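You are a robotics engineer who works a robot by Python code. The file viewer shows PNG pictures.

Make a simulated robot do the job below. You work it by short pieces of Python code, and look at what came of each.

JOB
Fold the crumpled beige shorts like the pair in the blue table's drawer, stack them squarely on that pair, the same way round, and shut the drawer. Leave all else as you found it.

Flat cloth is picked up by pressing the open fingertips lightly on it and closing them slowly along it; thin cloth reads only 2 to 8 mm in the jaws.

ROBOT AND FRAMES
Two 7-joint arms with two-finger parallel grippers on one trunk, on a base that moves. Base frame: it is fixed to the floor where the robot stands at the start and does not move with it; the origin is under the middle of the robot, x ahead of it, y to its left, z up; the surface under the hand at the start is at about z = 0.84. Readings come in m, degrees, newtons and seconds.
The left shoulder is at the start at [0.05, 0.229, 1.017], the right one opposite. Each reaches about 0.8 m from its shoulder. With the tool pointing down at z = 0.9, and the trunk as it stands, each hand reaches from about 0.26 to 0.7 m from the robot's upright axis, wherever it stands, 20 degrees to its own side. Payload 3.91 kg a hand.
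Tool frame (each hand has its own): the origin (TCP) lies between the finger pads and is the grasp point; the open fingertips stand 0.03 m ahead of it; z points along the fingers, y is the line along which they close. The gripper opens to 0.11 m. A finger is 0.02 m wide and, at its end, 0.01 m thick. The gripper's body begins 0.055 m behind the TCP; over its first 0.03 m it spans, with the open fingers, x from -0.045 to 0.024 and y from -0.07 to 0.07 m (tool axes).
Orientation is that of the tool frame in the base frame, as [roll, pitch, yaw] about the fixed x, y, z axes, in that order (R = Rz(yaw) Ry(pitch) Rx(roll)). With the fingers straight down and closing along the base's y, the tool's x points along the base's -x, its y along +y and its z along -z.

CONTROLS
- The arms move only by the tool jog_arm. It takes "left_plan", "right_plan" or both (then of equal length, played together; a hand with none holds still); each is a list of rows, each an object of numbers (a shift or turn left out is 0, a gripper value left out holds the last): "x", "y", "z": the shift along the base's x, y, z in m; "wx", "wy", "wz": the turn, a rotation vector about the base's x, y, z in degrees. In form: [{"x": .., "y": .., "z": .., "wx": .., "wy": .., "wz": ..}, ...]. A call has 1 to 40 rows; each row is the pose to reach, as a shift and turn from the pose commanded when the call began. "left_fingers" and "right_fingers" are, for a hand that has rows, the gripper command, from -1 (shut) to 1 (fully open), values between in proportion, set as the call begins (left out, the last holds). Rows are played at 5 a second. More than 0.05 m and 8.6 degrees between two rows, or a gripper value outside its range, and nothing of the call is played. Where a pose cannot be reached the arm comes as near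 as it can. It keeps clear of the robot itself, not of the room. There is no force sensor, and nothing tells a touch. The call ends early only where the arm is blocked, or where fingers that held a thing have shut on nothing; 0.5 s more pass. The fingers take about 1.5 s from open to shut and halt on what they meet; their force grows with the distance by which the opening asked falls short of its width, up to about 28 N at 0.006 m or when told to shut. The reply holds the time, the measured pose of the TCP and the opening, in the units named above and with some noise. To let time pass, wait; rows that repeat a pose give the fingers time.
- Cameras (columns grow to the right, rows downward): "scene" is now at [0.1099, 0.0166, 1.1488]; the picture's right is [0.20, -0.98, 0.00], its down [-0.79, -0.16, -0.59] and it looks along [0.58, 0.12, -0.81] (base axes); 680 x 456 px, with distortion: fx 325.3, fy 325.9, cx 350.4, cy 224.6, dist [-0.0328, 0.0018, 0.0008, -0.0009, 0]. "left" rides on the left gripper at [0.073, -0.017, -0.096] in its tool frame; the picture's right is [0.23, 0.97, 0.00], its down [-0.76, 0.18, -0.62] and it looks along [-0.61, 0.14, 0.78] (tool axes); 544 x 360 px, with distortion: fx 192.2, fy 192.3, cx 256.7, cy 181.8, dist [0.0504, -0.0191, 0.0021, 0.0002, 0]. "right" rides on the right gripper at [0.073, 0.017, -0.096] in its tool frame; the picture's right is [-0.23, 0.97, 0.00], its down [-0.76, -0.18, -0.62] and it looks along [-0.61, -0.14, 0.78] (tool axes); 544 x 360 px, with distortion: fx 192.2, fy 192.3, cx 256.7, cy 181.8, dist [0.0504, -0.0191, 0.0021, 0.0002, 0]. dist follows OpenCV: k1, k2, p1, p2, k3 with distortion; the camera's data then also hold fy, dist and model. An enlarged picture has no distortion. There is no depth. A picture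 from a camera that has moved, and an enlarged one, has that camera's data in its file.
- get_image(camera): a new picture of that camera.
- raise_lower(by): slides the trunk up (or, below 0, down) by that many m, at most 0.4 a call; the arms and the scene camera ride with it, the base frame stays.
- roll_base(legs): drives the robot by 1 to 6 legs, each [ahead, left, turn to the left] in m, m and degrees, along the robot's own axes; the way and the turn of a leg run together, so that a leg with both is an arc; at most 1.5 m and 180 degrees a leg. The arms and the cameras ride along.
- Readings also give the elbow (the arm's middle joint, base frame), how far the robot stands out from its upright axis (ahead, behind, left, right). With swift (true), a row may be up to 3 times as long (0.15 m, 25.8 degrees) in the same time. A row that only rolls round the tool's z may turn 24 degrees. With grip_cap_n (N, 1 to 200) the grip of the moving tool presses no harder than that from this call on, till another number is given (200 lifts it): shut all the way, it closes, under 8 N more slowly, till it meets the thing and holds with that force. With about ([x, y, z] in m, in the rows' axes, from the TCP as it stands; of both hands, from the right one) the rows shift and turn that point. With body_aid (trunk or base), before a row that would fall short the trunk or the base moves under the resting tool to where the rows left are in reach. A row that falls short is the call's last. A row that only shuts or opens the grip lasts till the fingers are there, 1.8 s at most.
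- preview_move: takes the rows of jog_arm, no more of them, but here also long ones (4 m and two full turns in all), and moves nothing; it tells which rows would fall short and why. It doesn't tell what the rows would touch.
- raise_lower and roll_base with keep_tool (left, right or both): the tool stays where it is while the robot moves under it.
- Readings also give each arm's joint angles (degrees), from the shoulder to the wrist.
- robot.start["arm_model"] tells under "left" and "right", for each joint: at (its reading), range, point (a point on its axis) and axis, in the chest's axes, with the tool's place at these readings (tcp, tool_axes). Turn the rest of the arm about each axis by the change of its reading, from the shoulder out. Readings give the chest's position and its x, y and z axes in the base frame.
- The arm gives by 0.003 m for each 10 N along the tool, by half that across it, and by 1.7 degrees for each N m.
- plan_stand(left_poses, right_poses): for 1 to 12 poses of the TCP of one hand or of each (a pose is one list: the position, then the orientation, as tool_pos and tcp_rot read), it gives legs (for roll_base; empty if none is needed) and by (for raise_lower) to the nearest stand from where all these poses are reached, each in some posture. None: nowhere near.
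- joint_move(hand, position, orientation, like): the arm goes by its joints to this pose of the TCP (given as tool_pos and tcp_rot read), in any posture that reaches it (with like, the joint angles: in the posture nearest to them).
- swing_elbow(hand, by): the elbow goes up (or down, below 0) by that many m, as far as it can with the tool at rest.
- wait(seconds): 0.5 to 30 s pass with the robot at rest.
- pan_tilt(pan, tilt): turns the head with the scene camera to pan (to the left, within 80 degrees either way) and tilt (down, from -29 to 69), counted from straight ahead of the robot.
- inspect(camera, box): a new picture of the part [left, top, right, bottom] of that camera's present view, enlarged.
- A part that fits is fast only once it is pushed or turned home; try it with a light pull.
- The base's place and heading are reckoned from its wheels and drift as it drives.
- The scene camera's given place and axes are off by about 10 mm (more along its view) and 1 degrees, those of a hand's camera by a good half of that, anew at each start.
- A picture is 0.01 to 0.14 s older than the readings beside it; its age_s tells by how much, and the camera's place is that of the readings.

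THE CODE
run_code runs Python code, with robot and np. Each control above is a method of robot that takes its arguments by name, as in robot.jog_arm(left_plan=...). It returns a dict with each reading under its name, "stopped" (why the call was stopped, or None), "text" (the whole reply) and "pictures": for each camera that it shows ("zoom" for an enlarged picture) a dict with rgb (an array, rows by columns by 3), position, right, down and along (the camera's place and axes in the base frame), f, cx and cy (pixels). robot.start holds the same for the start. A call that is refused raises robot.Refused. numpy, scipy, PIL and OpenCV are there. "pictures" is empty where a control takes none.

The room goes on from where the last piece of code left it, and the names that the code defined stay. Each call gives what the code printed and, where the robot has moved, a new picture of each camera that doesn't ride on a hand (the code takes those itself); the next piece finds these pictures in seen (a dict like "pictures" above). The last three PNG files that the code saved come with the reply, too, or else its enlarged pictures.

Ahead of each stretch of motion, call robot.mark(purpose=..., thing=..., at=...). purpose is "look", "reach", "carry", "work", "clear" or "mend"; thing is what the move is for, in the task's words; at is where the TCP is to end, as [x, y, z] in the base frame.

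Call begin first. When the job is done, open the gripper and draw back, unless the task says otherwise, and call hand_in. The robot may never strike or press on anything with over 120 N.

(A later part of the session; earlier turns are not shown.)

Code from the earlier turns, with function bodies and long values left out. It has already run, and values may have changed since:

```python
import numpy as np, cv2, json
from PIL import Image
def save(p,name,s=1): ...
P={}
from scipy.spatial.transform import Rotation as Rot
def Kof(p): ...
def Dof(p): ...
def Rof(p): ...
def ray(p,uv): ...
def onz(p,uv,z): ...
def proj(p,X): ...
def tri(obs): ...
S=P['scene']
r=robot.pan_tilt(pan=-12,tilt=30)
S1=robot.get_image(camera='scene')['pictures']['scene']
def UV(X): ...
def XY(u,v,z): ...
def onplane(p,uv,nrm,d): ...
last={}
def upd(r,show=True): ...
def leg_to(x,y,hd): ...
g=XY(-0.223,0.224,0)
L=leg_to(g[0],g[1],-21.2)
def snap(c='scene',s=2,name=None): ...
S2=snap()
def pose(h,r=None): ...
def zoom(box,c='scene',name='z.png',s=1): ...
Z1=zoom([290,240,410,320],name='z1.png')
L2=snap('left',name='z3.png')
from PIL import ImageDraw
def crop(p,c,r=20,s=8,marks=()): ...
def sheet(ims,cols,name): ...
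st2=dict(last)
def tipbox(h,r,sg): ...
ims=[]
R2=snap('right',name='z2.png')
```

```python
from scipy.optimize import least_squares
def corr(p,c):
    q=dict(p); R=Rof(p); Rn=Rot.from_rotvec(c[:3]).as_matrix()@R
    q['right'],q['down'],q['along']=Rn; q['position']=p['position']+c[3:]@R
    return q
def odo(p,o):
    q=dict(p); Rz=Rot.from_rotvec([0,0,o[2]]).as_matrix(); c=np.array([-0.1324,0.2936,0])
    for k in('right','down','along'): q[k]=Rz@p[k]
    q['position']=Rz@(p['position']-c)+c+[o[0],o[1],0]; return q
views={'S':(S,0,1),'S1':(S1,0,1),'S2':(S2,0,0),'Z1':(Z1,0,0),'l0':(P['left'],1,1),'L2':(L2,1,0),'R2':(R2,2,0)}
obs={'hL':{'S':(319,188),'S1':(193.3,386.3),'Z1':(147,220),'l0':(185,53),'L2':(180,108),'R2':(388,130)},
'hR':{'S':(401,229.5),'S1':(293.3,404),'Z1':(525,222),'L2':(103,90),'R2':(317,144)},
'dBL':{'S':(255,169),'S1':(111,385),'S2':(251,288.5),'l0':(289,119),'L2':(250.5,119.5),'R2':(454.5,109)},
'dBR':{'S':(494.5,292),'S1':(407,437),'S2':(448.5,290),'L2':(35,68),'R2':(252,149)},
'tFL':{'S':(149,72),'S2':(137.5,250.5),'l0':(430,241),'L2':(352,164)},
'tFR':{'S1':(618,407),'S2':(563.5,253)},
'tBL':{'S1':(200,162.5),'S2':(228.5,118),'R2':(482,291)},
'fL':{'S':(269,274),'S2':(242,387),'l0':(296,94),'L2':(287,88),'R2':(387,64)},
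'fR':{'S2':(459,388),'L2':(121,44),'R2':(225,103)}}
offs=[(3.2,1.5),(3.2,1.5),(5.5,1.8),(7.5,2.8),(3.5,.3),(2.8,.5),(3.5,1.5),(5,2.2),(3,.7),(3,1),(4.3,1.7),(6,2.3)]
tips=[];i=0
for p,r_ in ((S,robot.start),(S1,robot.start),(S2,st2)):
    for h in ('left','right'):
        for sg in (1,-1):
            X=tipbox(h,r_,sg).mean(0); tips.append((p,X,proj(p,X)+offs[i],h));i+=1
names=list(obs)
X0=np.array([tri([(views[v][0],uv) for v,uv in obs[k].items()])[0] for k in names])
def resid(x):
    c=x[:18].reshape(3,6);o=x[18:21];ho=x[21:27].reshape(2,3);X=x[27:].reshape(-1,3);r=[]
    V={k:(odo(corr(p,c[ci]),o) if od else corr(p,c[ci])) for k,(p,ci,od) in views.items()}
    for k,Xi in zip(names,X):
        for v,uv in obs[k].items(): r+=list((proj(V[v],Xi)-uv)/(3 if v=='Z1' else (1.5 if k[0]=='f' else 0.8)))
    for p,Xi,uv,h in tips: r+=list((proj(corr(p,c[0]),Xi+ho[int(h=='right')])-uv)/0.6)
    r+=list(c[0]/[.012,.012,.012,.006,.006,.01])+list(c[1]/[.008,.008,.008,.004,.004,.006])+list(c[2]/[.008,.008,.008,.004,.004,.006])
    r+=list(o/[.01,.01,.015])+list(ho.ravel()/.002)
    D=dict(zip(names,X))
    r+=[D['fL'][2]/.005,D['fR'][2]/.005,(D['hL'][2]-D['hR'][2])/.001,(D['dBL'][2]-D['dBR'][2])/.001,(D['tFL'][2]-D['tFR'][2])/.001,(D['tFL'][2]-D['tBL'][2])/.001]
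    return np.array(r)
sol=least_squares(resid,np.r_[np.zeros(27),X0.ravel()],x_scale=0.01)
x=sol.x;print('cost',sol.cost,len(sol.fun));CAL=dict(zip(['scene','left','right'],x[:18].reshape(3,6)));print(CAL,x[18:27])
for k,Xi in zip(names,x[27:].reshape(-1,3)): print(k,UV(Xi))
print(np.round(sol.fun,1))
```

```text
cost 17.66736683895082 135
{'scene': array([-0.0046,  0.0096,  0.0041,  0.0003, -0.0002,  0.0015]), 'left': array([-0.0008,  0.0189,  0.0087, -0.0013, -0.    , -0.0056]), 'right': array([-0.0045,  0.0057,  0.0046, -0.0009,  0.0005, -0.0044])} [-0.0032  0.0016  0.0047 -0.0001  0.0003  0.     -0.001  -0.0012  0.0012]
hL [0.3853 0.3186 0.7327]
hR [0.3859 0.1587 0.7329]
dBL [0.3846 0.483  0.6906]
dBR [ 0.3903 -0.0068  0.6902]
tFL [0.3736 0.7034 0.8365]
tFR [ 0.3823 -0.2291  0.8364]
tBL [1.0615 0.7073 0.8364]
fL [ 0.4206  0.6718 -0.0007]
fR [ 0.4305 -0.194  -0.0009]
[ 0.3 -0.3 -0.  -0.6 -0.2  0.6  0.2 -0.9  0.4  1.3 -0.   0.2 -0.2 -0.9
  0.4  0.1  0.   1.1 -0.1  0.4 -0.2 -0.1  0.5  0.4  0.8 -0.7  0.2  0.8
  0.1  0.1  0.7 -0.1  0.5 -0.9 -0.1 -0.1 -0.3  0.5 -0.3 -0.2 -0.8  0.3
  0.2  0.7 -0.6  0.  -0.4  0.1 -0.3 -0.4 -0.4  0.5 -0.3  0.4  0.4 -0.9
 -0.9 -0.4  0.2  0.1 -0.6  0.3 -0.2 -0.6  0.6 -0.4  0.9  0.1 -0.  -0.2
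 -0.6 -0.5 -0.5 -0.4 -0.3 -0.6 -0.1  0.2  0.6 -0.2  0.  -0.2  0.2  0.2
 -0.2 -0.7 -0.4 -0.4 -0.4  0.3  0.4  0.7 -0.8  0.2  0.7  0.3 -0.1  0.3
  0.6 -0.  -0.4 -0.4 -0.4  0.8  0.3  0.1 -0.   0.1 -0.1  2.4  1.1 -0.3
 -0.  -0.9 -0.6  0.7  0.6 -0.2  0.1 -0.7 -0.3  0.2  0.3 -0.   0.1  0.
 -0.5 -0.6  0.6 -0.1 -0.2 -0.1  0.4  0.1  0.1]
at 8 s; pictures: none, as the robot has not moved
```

```python
D=dict(zip(names,x[27:].reshape(-1,3)))
TO=(D['tFL']+D['tFR'])/2; TO[2]=0
e=D['tFL']-D['tFR']; TH=np.arctan2(e[1],e[0])-np.pi/2
RT=Rot.from_rotvec([0,0,TH]); print(np.degrees(TH),TO)
def W(u,v,z): return RT.apply([u,v,z])+TO
def T(X): return RT.inv().apply(np.array(X)-TO)
def snap(c='scene',s=2,name=None):
    p=corr(robot.get_image(camera=c)['pictures'][c],CAL[c])
    if s: save(p,name or c+'.png',s)
    return p
def zoom(box,c='scene',name='z.png',s=1):
    z=robot.inspect(camera=c,box=[int(b) for b in box])['pictures']['zoom']
    if name: save(z,name,s)
    return corr(z,CAL[c])
def tz(p,uv,z): return T(onz(p,uv,z))
print('roots',T(D['hL']),T(D['hR']),'bar',tz(corr(Z1,CAL['scene']),[[200,296],[335,297],[480,298]],0.733))
print('bar L2',tz(corr(L2,CAL['left']),[140,81],0.733),'R2',tz(corr(R2,CAL['right']),[353,121.5],0.733))
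print('base',T(np.r_[last['robot x, y, heading'][:2],0]))
R0=Rot.from_matrix(np.diag([-1.,1,-1]))
def O(yaw=0,pitch=0,roll=0):
    # table frame: yaw about the tool axis (left +), then lean: pitch>0 tips point ahead, roll>0 tips point left
    return RT*Rot.from_euler('x',roll,degrees=True)*Rot.from_euler('y',-pitch,degrees=True)*Rot.from_euler('z',yaw,degrees=True)*R0
cmd={}
def sync(hs=('left','right')):
    for h in hs: cmd[h]=pose(h)
sync()
from scipy.spatial.transform import Slerp
def mkrows(plans,step=0.04,astep=7.5,smooth=0,start=None):
    # plans: hand -> list of (pos_world, Rot[, nrows]); equal length
    hs=list(plans); st=start or cmd; prev={h:st[h] for h in hs}; out={h:[] for h in hs}
    for i in range(len(plans[hs[0]])):
        N=1
        for h in hs:
            w=plans[h][i]; R=w[1] if w[1] is not None else prev[h][1]
            N=max(N,int(np.ceil(np.linalg.norm(w[0]-prev[h][0])/step-1e-6)),int(np.ceil(np.degrees((R*prev[h][1].inv()).magnitude())/astep-1e-6)),w[2] if len(w)>2 else 1)
        for h in hs:
            w=plans[h][i]; R=w[1] if w[1] is not None else prev[h][1]
            rv=(R*prev[h][1].inv()).as_rotvec()
            for k in range(1,N+1):
                out[h].append((prev[h][0]+(w[0]-prev[h][0])*k/N,Rot.from_rotvec(rv*k/N)*prev[h][1]))
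            prev[h]=(np.array(w[0]),R)
    rows={}
    for h in hs:
        Ps=np.array([st[h][0]]+[o[0] for o in out[h]])
        for _ in range(smooth): Ps[1:-1]=0.25*Ps[:-2]+0.5*Ps[1:-1]+0.25*Ps[2:]
        rows[h]=[]
        for Pk,o in zip(Ps[1:],out[h]):
            d=Pk-st[h][0]; w=np.degrees((o[1]*st[h][1].inv()).as_rotvec())
            rows[h].append(dict(zip(('x','y','z','wx','wy','wz'),[float(a) for a in np.r_[d,w]])))
    return rows,prev
def prev_(left=None,right=None,**kw):
    rows,_=mkrows({h:p for h,p in(('left',left),('right',right)) if p},**kw)
    r=robot.preview_move(**{h+'_plan':v for h,v in rows.items()}); print(len(list(rows.values())[0]),r['text']); return r
def show():
    print('t',last['time_s'],'stopped',last.get('stopped'),'chest z',last['chest position'][2])
    for h in('left','right'):
        p,R=pose(h); print(' ',h,T(p),'err',np.round(RT.inv().apply(p-cmd[h][0]),4),round(np.degrees((R*cmd[h][1].inv()).magnitude()),1),'w',last[h+'_width'],'q',last[h+'_joint angles'],'el',T(last[h+'_elbow']))
def go(left=None,right=None,lf=None,rf=None,step=0.04,astep=7.5,smooth=0,quiet=False,**kw):
    rows,end=mkrows({h:p for h,p in(('left',left),('right',right)) if p},step,astep,smooth)
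    a={h+'_plan':v for h,v in rows.items()}
    if lf is not None: a['left_fingers']=lf
    if rf is not None: a['right_fingers']=rf
    r=robot.jog_arm(**a,**kw); upd(r,False); cmd.update(end)
    if r['stopped']: print('STOPPED',r['text']); sync(list(rows))
    if not quiet: show()
    return r
def G(w): return w/0.055-1
for h,v in(('left',0.03),('right',-0.03)):
    for yw in(90,-90):
        print(h,yw); R=O(yw,42); zt=R.apply([0,0,1]); b=W(-0.033,v,0.733)
        prev_(**{h:[(b-0.10*zt,R),(b-0.014*zt,R),(b-0.014*zt+RT.apply([-.28,0,0]),O(yw,25))]})
```

```text
-20.665715528593164 [0.4381 0.0844 0.    ]
roots [0.0081 0.0814 0.7327] [ 0.0072 -0.0785  0.7329] bar [[-0.0301  0.0562  0.733 ]
 [-0.0302  0.0012  0.733 ]
 [-0.0303 -0.0577  0.733 ]]
bar L2 [-0.0311  0.0011  0.733 ] R2 [-0.0316  0.0019  0.733 ]
base [-0.6078 -0.0054  0.    ]
left 90
23 every row is in reach
left -90
24 every row is in reach
right 90
23 every row is in reach
right -90
24 every row is in reach
at 8 s; pictures: scene
```

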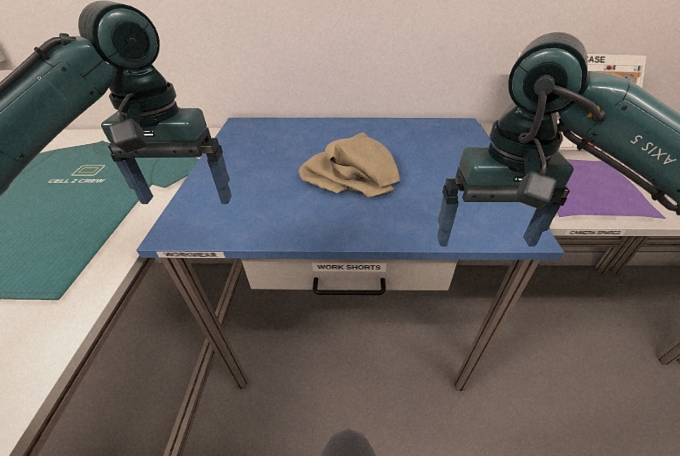

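```python
Rh=O(90,48); zt=Rh.apply([0,0,1]); bar=W(-0.031,-0.015,0.733)
robot.mark(purpose="reach",thing="drawer handle",at=(bar-0.012*zt).tolist())
go(right=[(bar-0.065*zt,Rh)],rf=G(0.036))
R3=snap('right'); 
print(proj(R3,[W(-0.031,v,0.733) for v in(-.06,-.015,.06)]))
```

```text
t 11.5 stopped None chest z 1.1981
  left [-0.0996  0.2424  1.0832] err [0.     0.     0.0001] 0.0 w 0.11 q [76.7, 40.6, -56.0, 88.2, 77.9, -114.7, 42.3] el [-0.3167  0.4113  1.1521]
  right [-0.0798 -0.015   0.7763] err [-0.0005  0.     -0.0002] 0.3 w 0.0356 q [72.5, 4.3, -125.3, 77.6, -160.0, 61.0, -153.2] el [-0.2673 -0.2434  1.0939]
[[248.7027  84.282 ]
 [260.8814 137.1485]
 [274.5077 195.8423]]
at 11 s; pictures: scene, right.png
```

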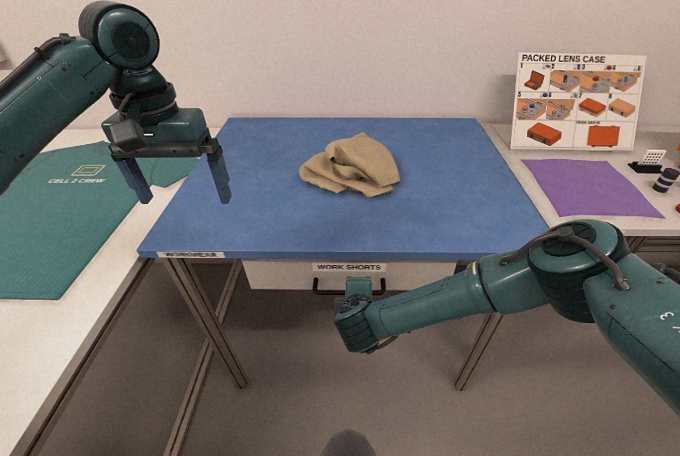

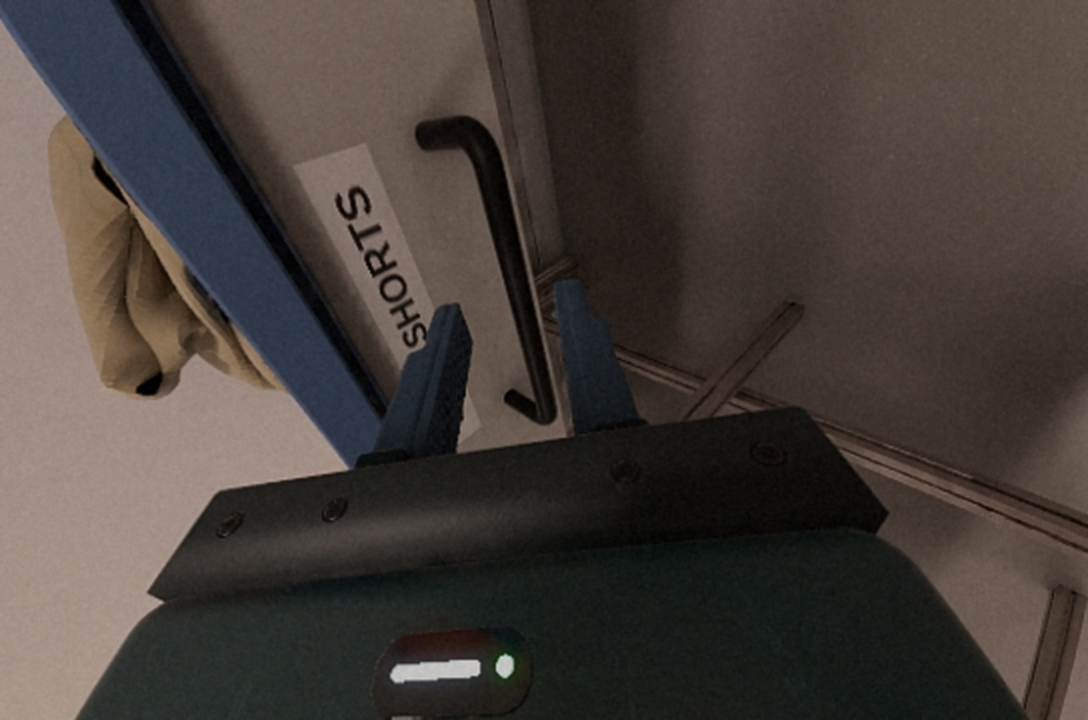

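```python
yt=Rh.apply([0,1,0]); bar=W(-0.031,-0.015,0.733)-0.002*yt
go(right=[(bar-0.013*zt,Rh,2)],step=0.03,quiet=True)
go(right=[(bar-0.013*zt,Rh)],rf=-1)
if 0.006<last['right_width']<0.02:
    robot.mark(purpose="work",thing="drawer",at=(bar+RT.apply([-.27,0,0])).tolist())
    def hp(d,pitch):
        R=O(90,pitch); return (bar+RT.apply([-d,0,0])-0.013*R.apply([0,0,1]),R)
    go(right=[hp(0.01,48),hp(0.03,48),hp(0.15,40),hp(0.25,30),hp(0.27,28)],step=0.03)
S3=snap(); L3=snap('left')
```

```text
t 13.0 stopped None chest z 1.198
  left [-0.0995  0.2425  1.083 ] err [ 0.0001  0.0001 -0.0001] 0.0 w 0.11 q [76.7, 40.6, -56.0, 88.2, 77.9, -114.8, 42.3] el [-0.3167  0.4113  1.1521]
  right [-0.0418 -0.0147  0.7418] err [-0.0025  0.0003 -0.0014] 0.6 w 0.0119 q [67.7, -0.3, -126.1, 60.6, -158.8, 50.5, -156.3] el [-0.2779 -0.2188  1.069 ]
t 15.6 stopped None chest z 1.1989
  left [-0.0997  0.2424  1.0831] err [-0.0001 -0.      0.    ] 0.0 w 0.11 q [76.6, 40.7, -56.0, 88.3, 77.9, -114.6, 42.3] el [-0.3165  0.4113  1.1531]
  right [-0.3051 -0.0158  0.7482] err [ 0.0007 -0.0008  0.0022] 0.7 w 0.0119 q [64.9, 6.6, -126.9, 107.0, -154.9, 80.0, -144.1] el [-0.2841 -0.2562  1.056 ]
at 16 s; pictures: scene, scene.png, left.png
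```

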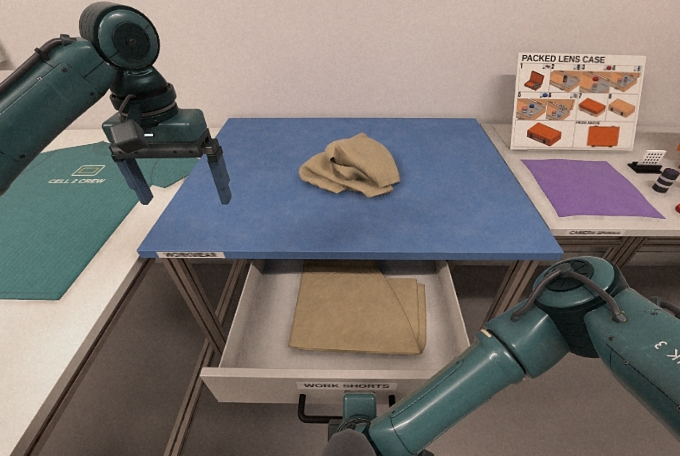

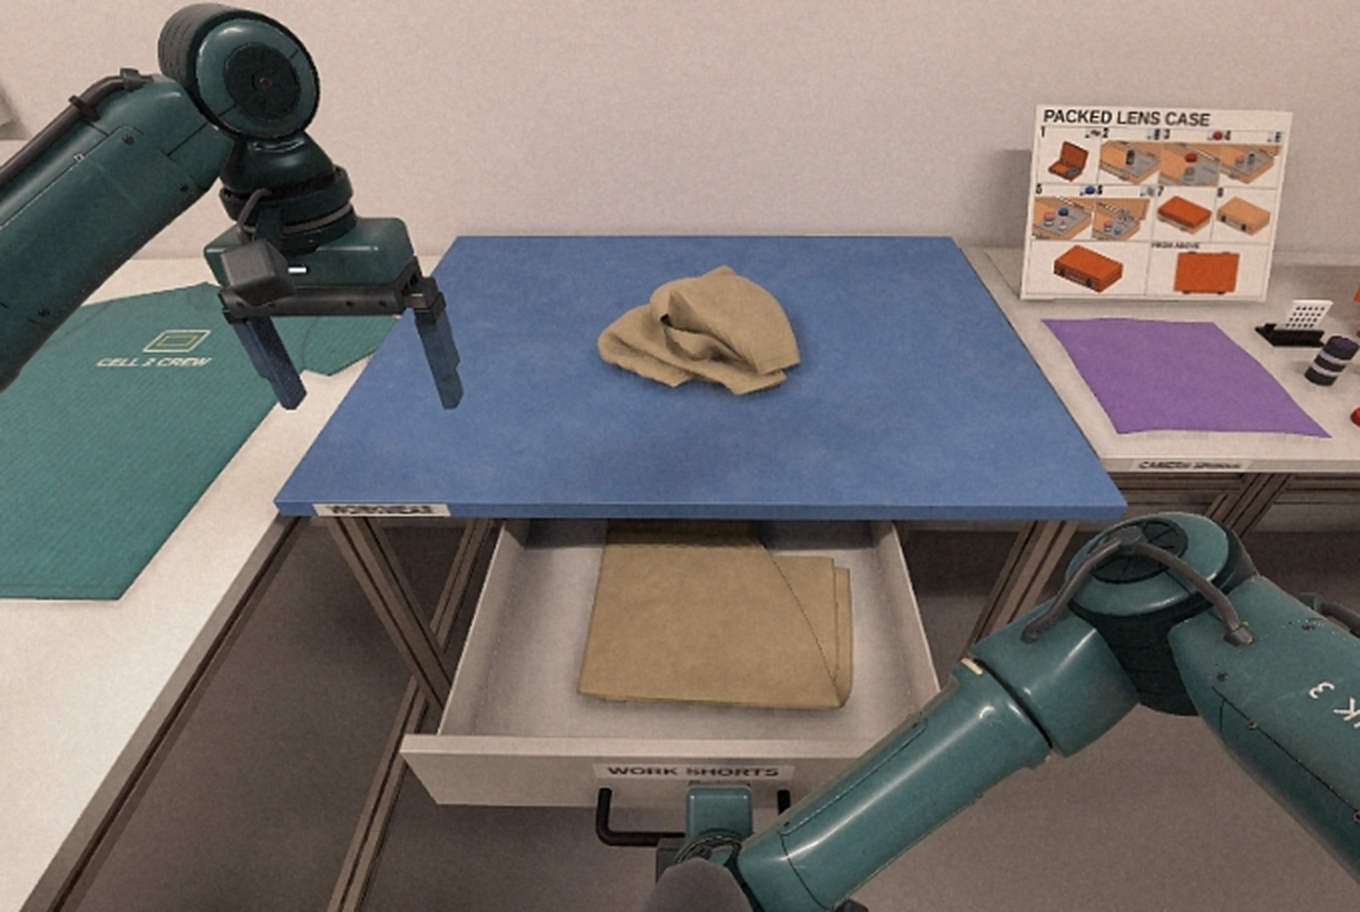

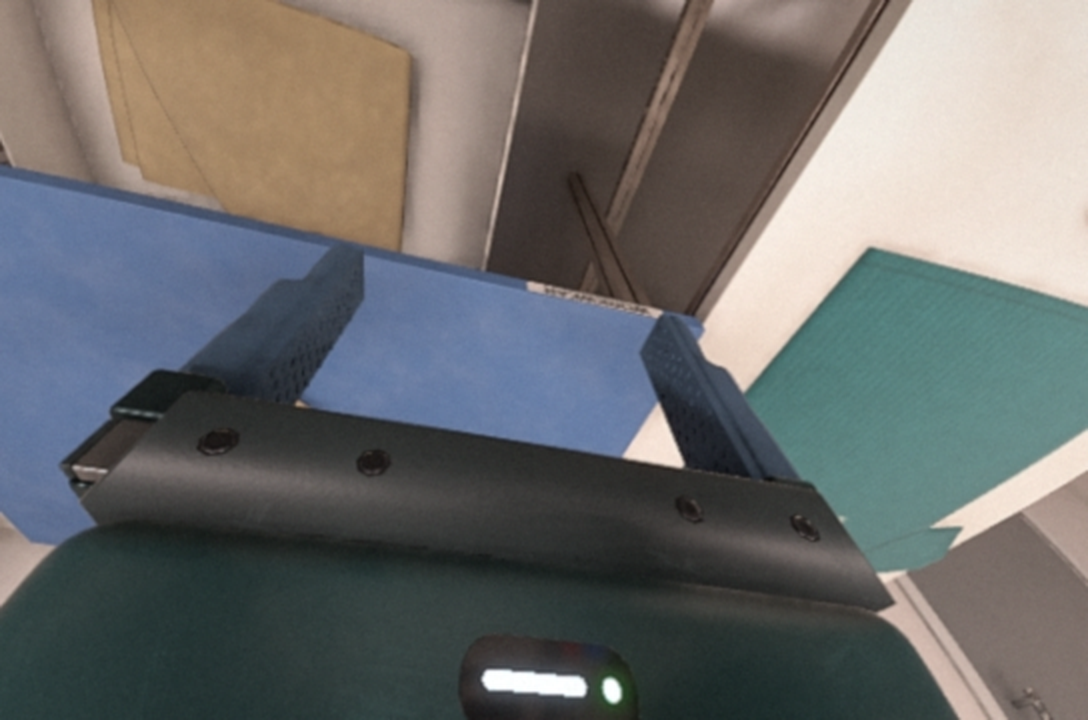

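```python
Z3=zoom([275,250,445,364],name='z1.png',s=2)
Z4=zoom([345,255,445,360],name='z2.png',s=2)
R4=snap('right',name='z3.png')
for a,b in[((289.5,346),(205,26.5)),((416.5,279),(70.5,89.5)),((424.5,284.5),(61,80))]:
    X,e=tri([(S3,a),(L3,b)]);print(T(X),e)
print(tz(S3,[[289.5,346],[420,353],[424.5,284.5],[416.5,279],[386,278],[376,261],[304,261]],0.705))
print(tz(S3,[[200,368],[220,367],[250,261],[447,261],[469,343]],0.80))
```

```text
[-0.1514  0.1237  0.7129] [array([0., 0.]), array([-0.,  0.])]
[ 0.0325 -0.1665  0.7062] [array([ 0.1, -0.3]), array([ 0.3, -0.3])]
[ 0.0182 -0.1846  0.7017] [array([-0., -0.]), array([ 0.1, -0. ])]
[[-0.1473  0.1253  0.705 ]
 [-0.161  -0.1465  0.705 ]
 [ 0.0155 -0.1836  0.705 ]
 [ 0.0326 -0.1663  0.705 ]
 [ 0.0354 -0.0901  0.705 ]
 [ 0.0921 -0.0679  0.705 ]
 [ 0.091   0.1221  0.705 ]]
[[-0.2393  0.2532  0.8   ]
 [-0.2369  0.2193  0.8   ]
 [ 0.0051  0.2249  0.8   ]
 [ 0.0076 -0.2189  0.8   ]
 [-0.1899 -0.2175  0.8   ]]
at 16 s; pictures: z1.png, z2.png, z3.png
```

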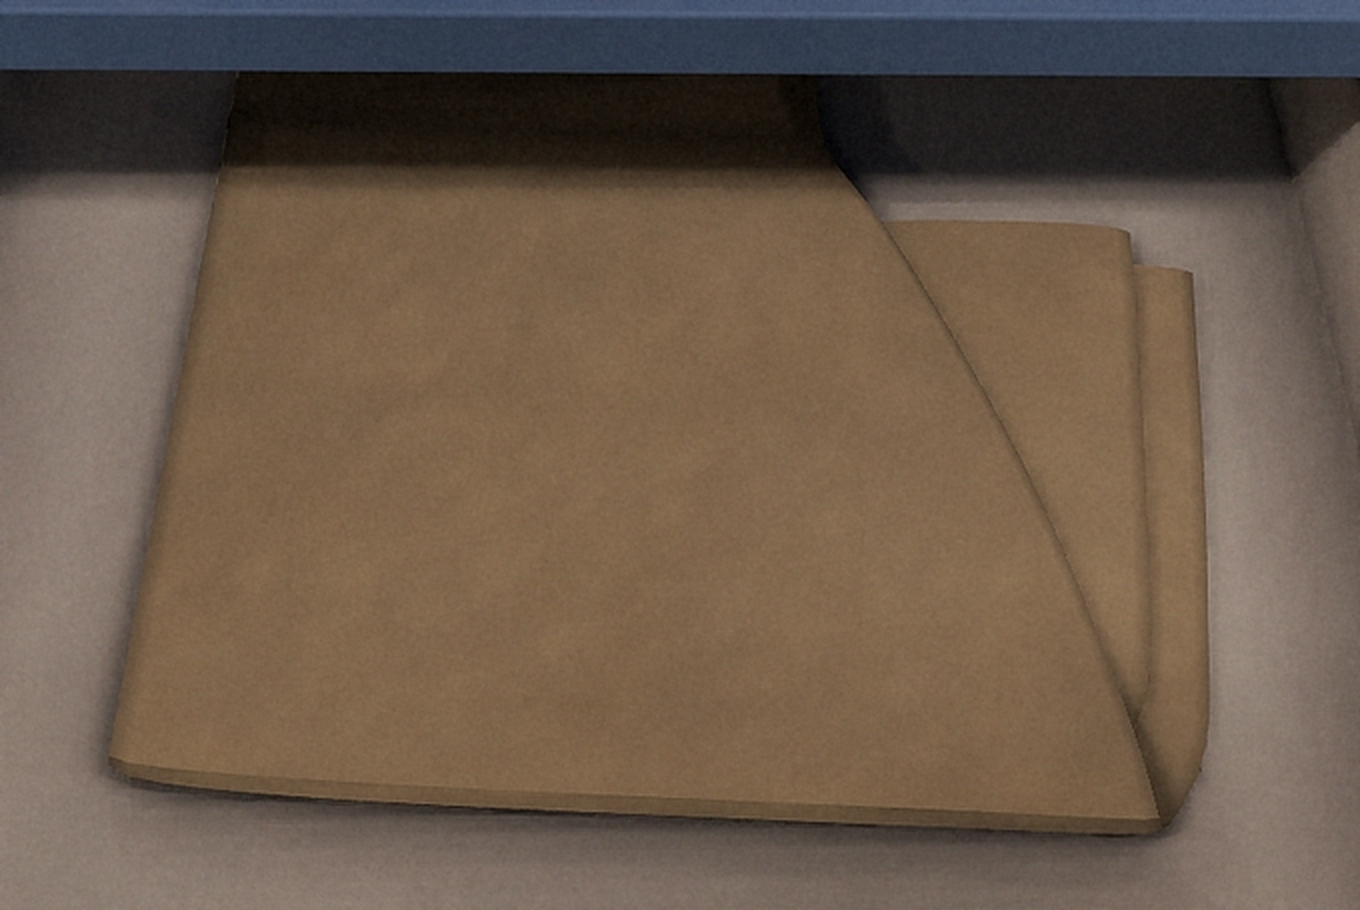

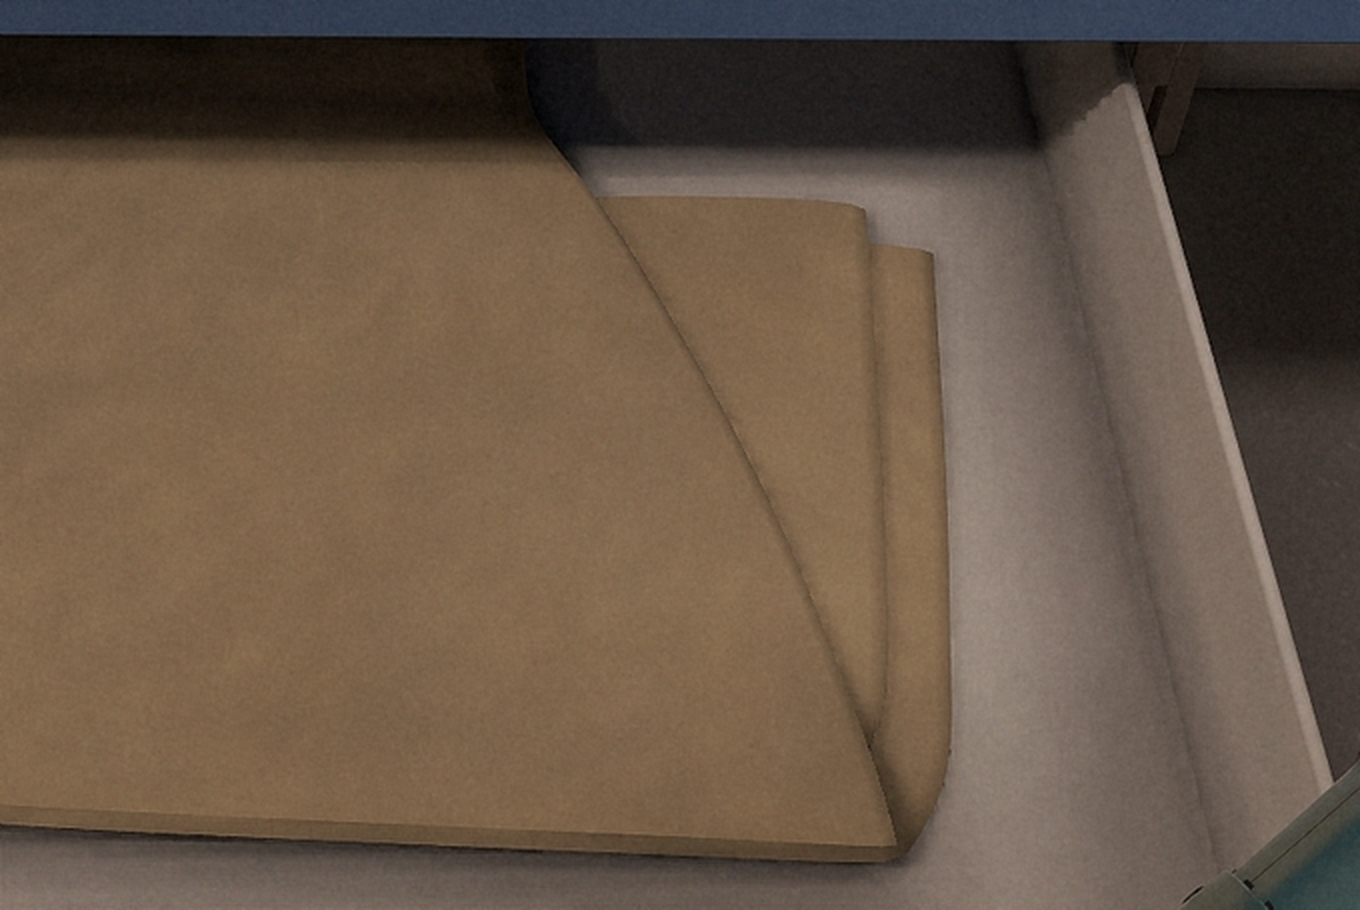

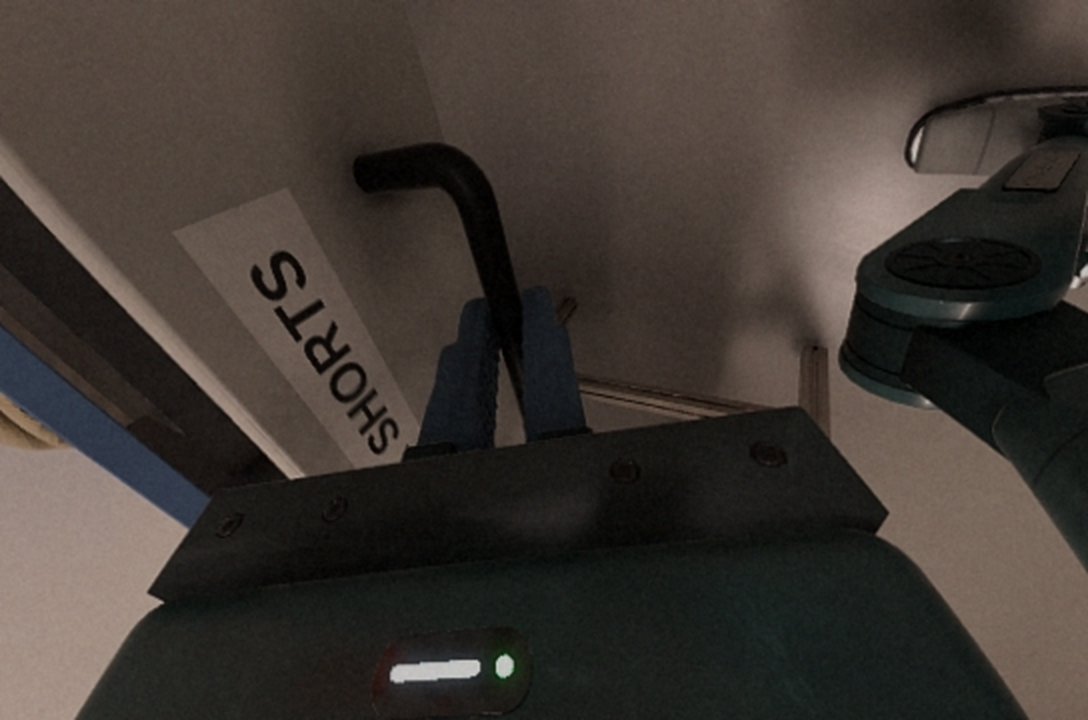

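```python
def zavg(box,c='scene',N=4,gam=1.0,name='z.png',s=2,gain=1.0):
    zs=[zoom(box,c,None) for _ in range(N)]
    a=np.mean([z['rgb'].astype(float) for z in zs],0)
    z=dict(zs[0]); z['rgb']=np.clip(255*(gain*a/255)**gam,0,255).astype(np.uint8); save(z,name,s); return z
Z5=zavg([245,235,365,315],gam=0.55,name='z1.png',gain=1.3)
Z6=zavg([345,235,465,315],gam=0.55,name='z2.png',gain=1.3)
Z7=zavg([20,0,250,150],'left',name='z3.png')
```

```text
at 16 s; pictures: z1.png, z2.png, z3.png
```

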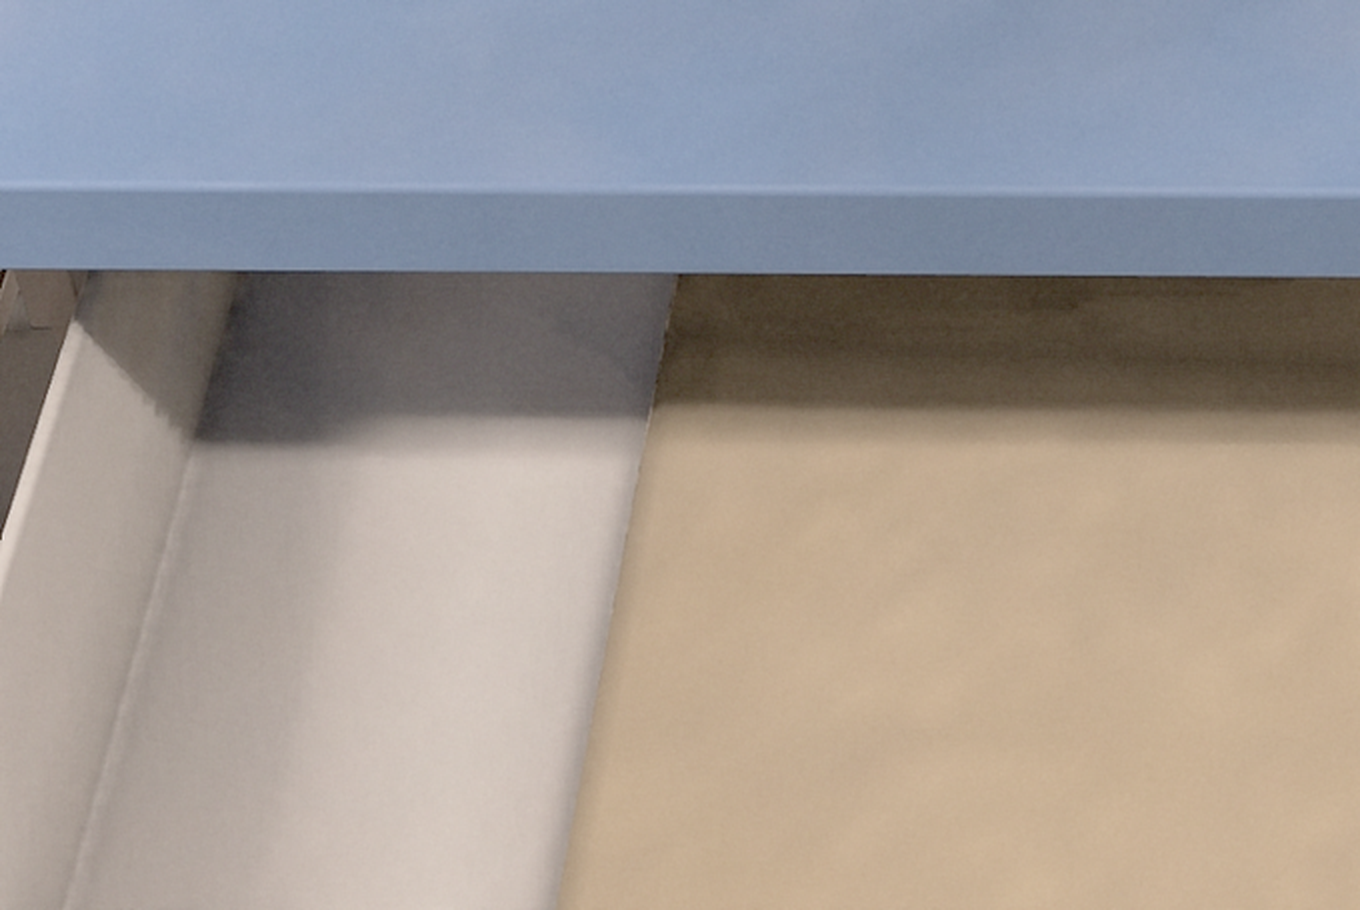

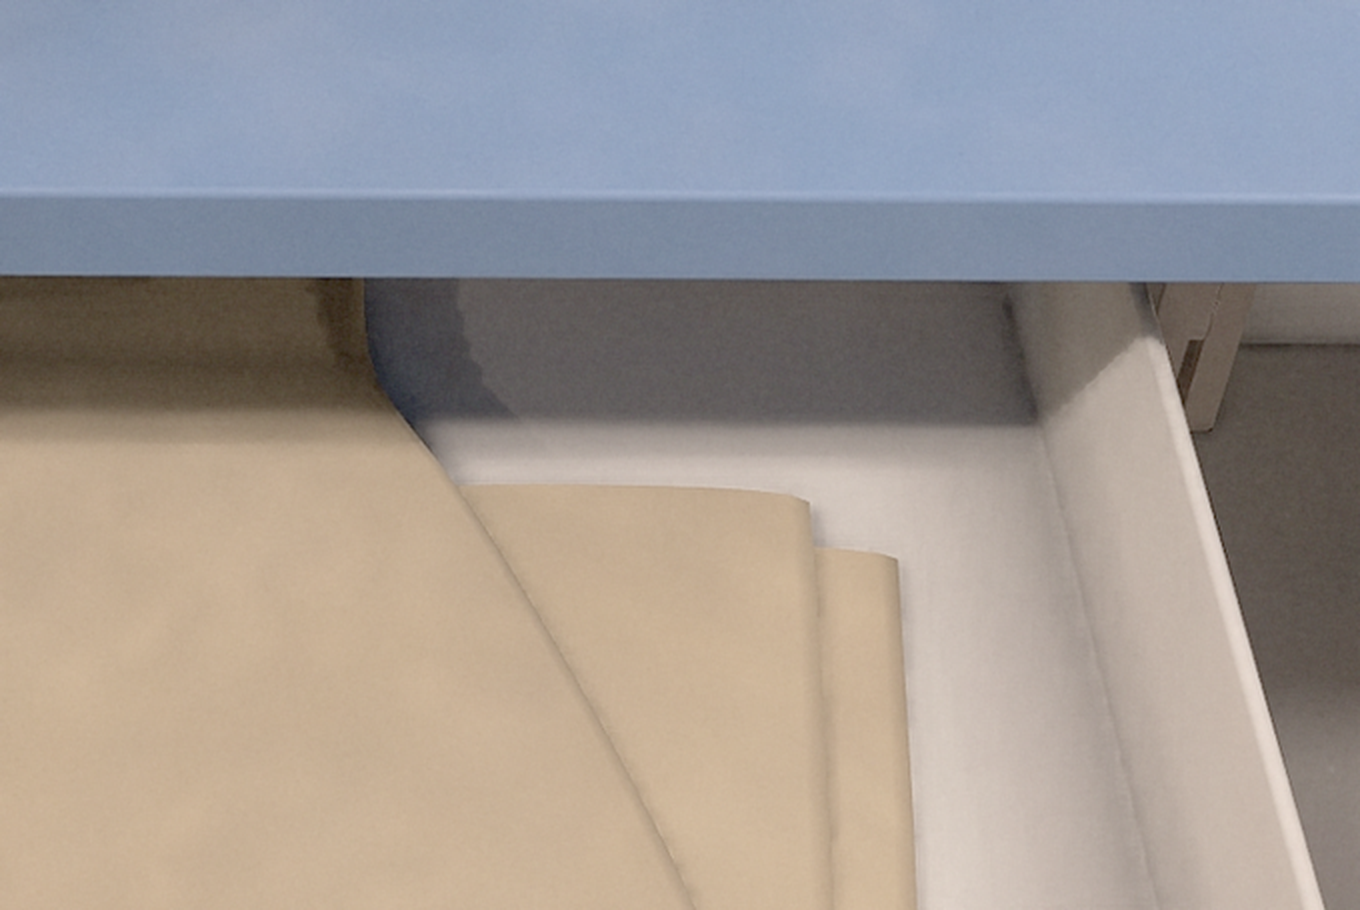

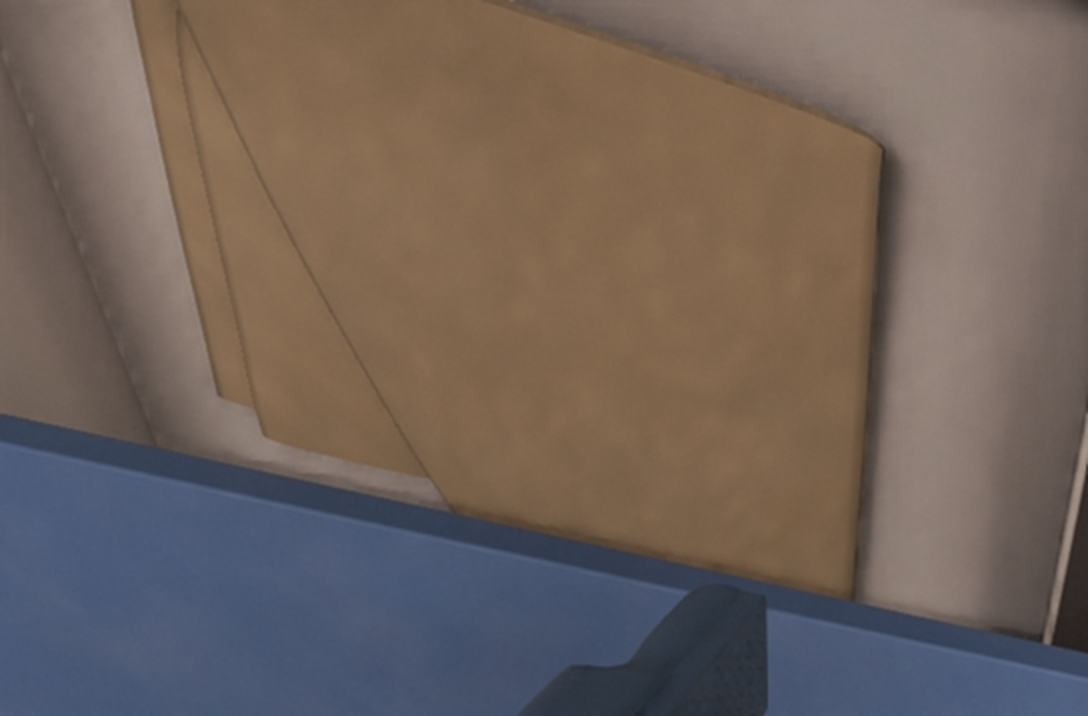

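```python
o=T(R4['position']);print(o)
for uv in[(420,175),(430,135),(482,132),(465,203),(500,230),(544,280),(452,75)]:
    d=RT.inv().apply(ray(R4,uv)[0]);print(uv,d,'u at z .5,.69,.8:',[np.round(o+d*(z-o[2])/d[2],3) for z in(.0,.4,.55,.69)])
print(T(np.r_[last['robot x, y, heading'][:2],0]))
prev_(right=[hp(0.33,22),hp(0.39,20)])
```

```text
[-0.3659 -0.0923  0.8291]
(420, 175) [-0.1521  0.5853 -0.7964] u at z .5,.69,.8: [array([-0.524,  0.517,  0.   ]), array([-0.448,  0.223,  0.4  ]), array([-0.419,  0.113,  0.55 ]), array([-0.392,  0.01 ,  0.69 ])]
(430, 135) [-0.155   0.4558 -0.8765] u at z .5,.69,.8: [array([-0.513,  0.339,  0.   ]), array([-0.442,  0.131,  0.4  ]), array([-0.415,  0.053,  0.55 ]), array([-0.39, -0.02,  0.69])]
(482, 132) [-0.2784  0.4317 -0.858 ] u at z .5,.69,.8: [array([-0.635,  0.325,  0.   ]), array([-0.505,  0.124,  0.4  ]), array([-0.456,  0.048,  0.55 ]), array([-0.411, -0.022,  0.69 ])]
(465, 203) [-0.2794  0.6313 -0.7235] u at z .5,.69,.8: [array([-0.686,  0.631,  0.   ]), array([-0.532,  0.282,  0.4  ]), array([-0.474,  0.151,  0.55 ]), array([-0.42 ,  0.029,  0.69 ])]
(500, 230) [-0.3599  0.6629 -0.6566] u at z .5,.69,.8: [array([-0.82 ,  0.745,  0.   ]), array([-0.601,  0.341,  0.4  ]), array([-0.519,  0.189,  0.55 ]), array([-0.442,  0.048,  0.69 ])]
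(544, 280) [-0.4471  0.7105 -0.5435] u at z .5,.69,.8: [array([-1.048,  0.992,  0.   ]), array([-0.719,  0.469,  0.4  ]), array([-0.595,  0.273,  0.55 ]), array([-0.48 ,  0.089,  0.69 ])]
(452, 75) [-0.171   0.2714 -0.9472] u at z .5,.69,.8: [array([-0.516,  0.145,  0.   ]), array([-0.443,  0.031,  0.4  ]), array([-0.416, -0.012,  0.55 ]), array([-0.391, -0.052,  0.69 ])]
[-0.6078 -0.0054  0.    ]
4 right hand would fall short: row 4 (row 4: the arm would meet the robot's body; short by 0.019 m and 1.0 degrees; no clear posture reaches the last pose from here; it does with the base -0.071 m ahead and 0.071 to the left; it does with the tool turned by [-6.0, 13.0, -4.0] degrees about the base axes; with body_aid the robot looks for a place from which the rows are in reach)
at 16 s; pictures: scene
```

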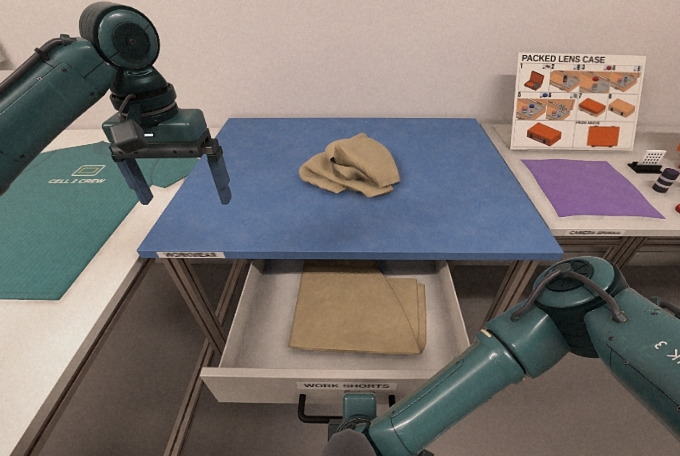

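```python
robot.mark(purpose="work",thing="drawer",at=hp(0.35,22)[0].tolist())
go(right=[hp(0.33,22),hp(0.35,21)],step=0.02)
S4=snap(s=0); L4=snap('left',name='z3.png')
Z8=zavg([250,245,460,385],gam=0.7,name='z1.png',gain=1.2)
Z9=zavg([280,245,440,325],gam=0.6,name='z2.png',gain=1.3)
```

```text
t 16.8 stopped None chest z 1.1986
  left [-0.0997  0.2422  1.0832] err [-0.0002 -0.0002  0.0001] 0.0 w 0.11 q [76.6, 40.7, -56.0, 88.2, 77.9, -114.7, 42.3] el [-0.3165  0.4113  1.1531]
  right [-0.3842 -0.016   0.7499] err [ 0.0001 -0.001   0.0033] 0.7 w 0.0119 q [60.0, 5.1, -127.3, 113.9, -152.9, 85.8, -140.1] el [-0.2966 -0.2482  1.0328]
at 17 s; pictures: scene, z3.png, z1.png, z2.png
```

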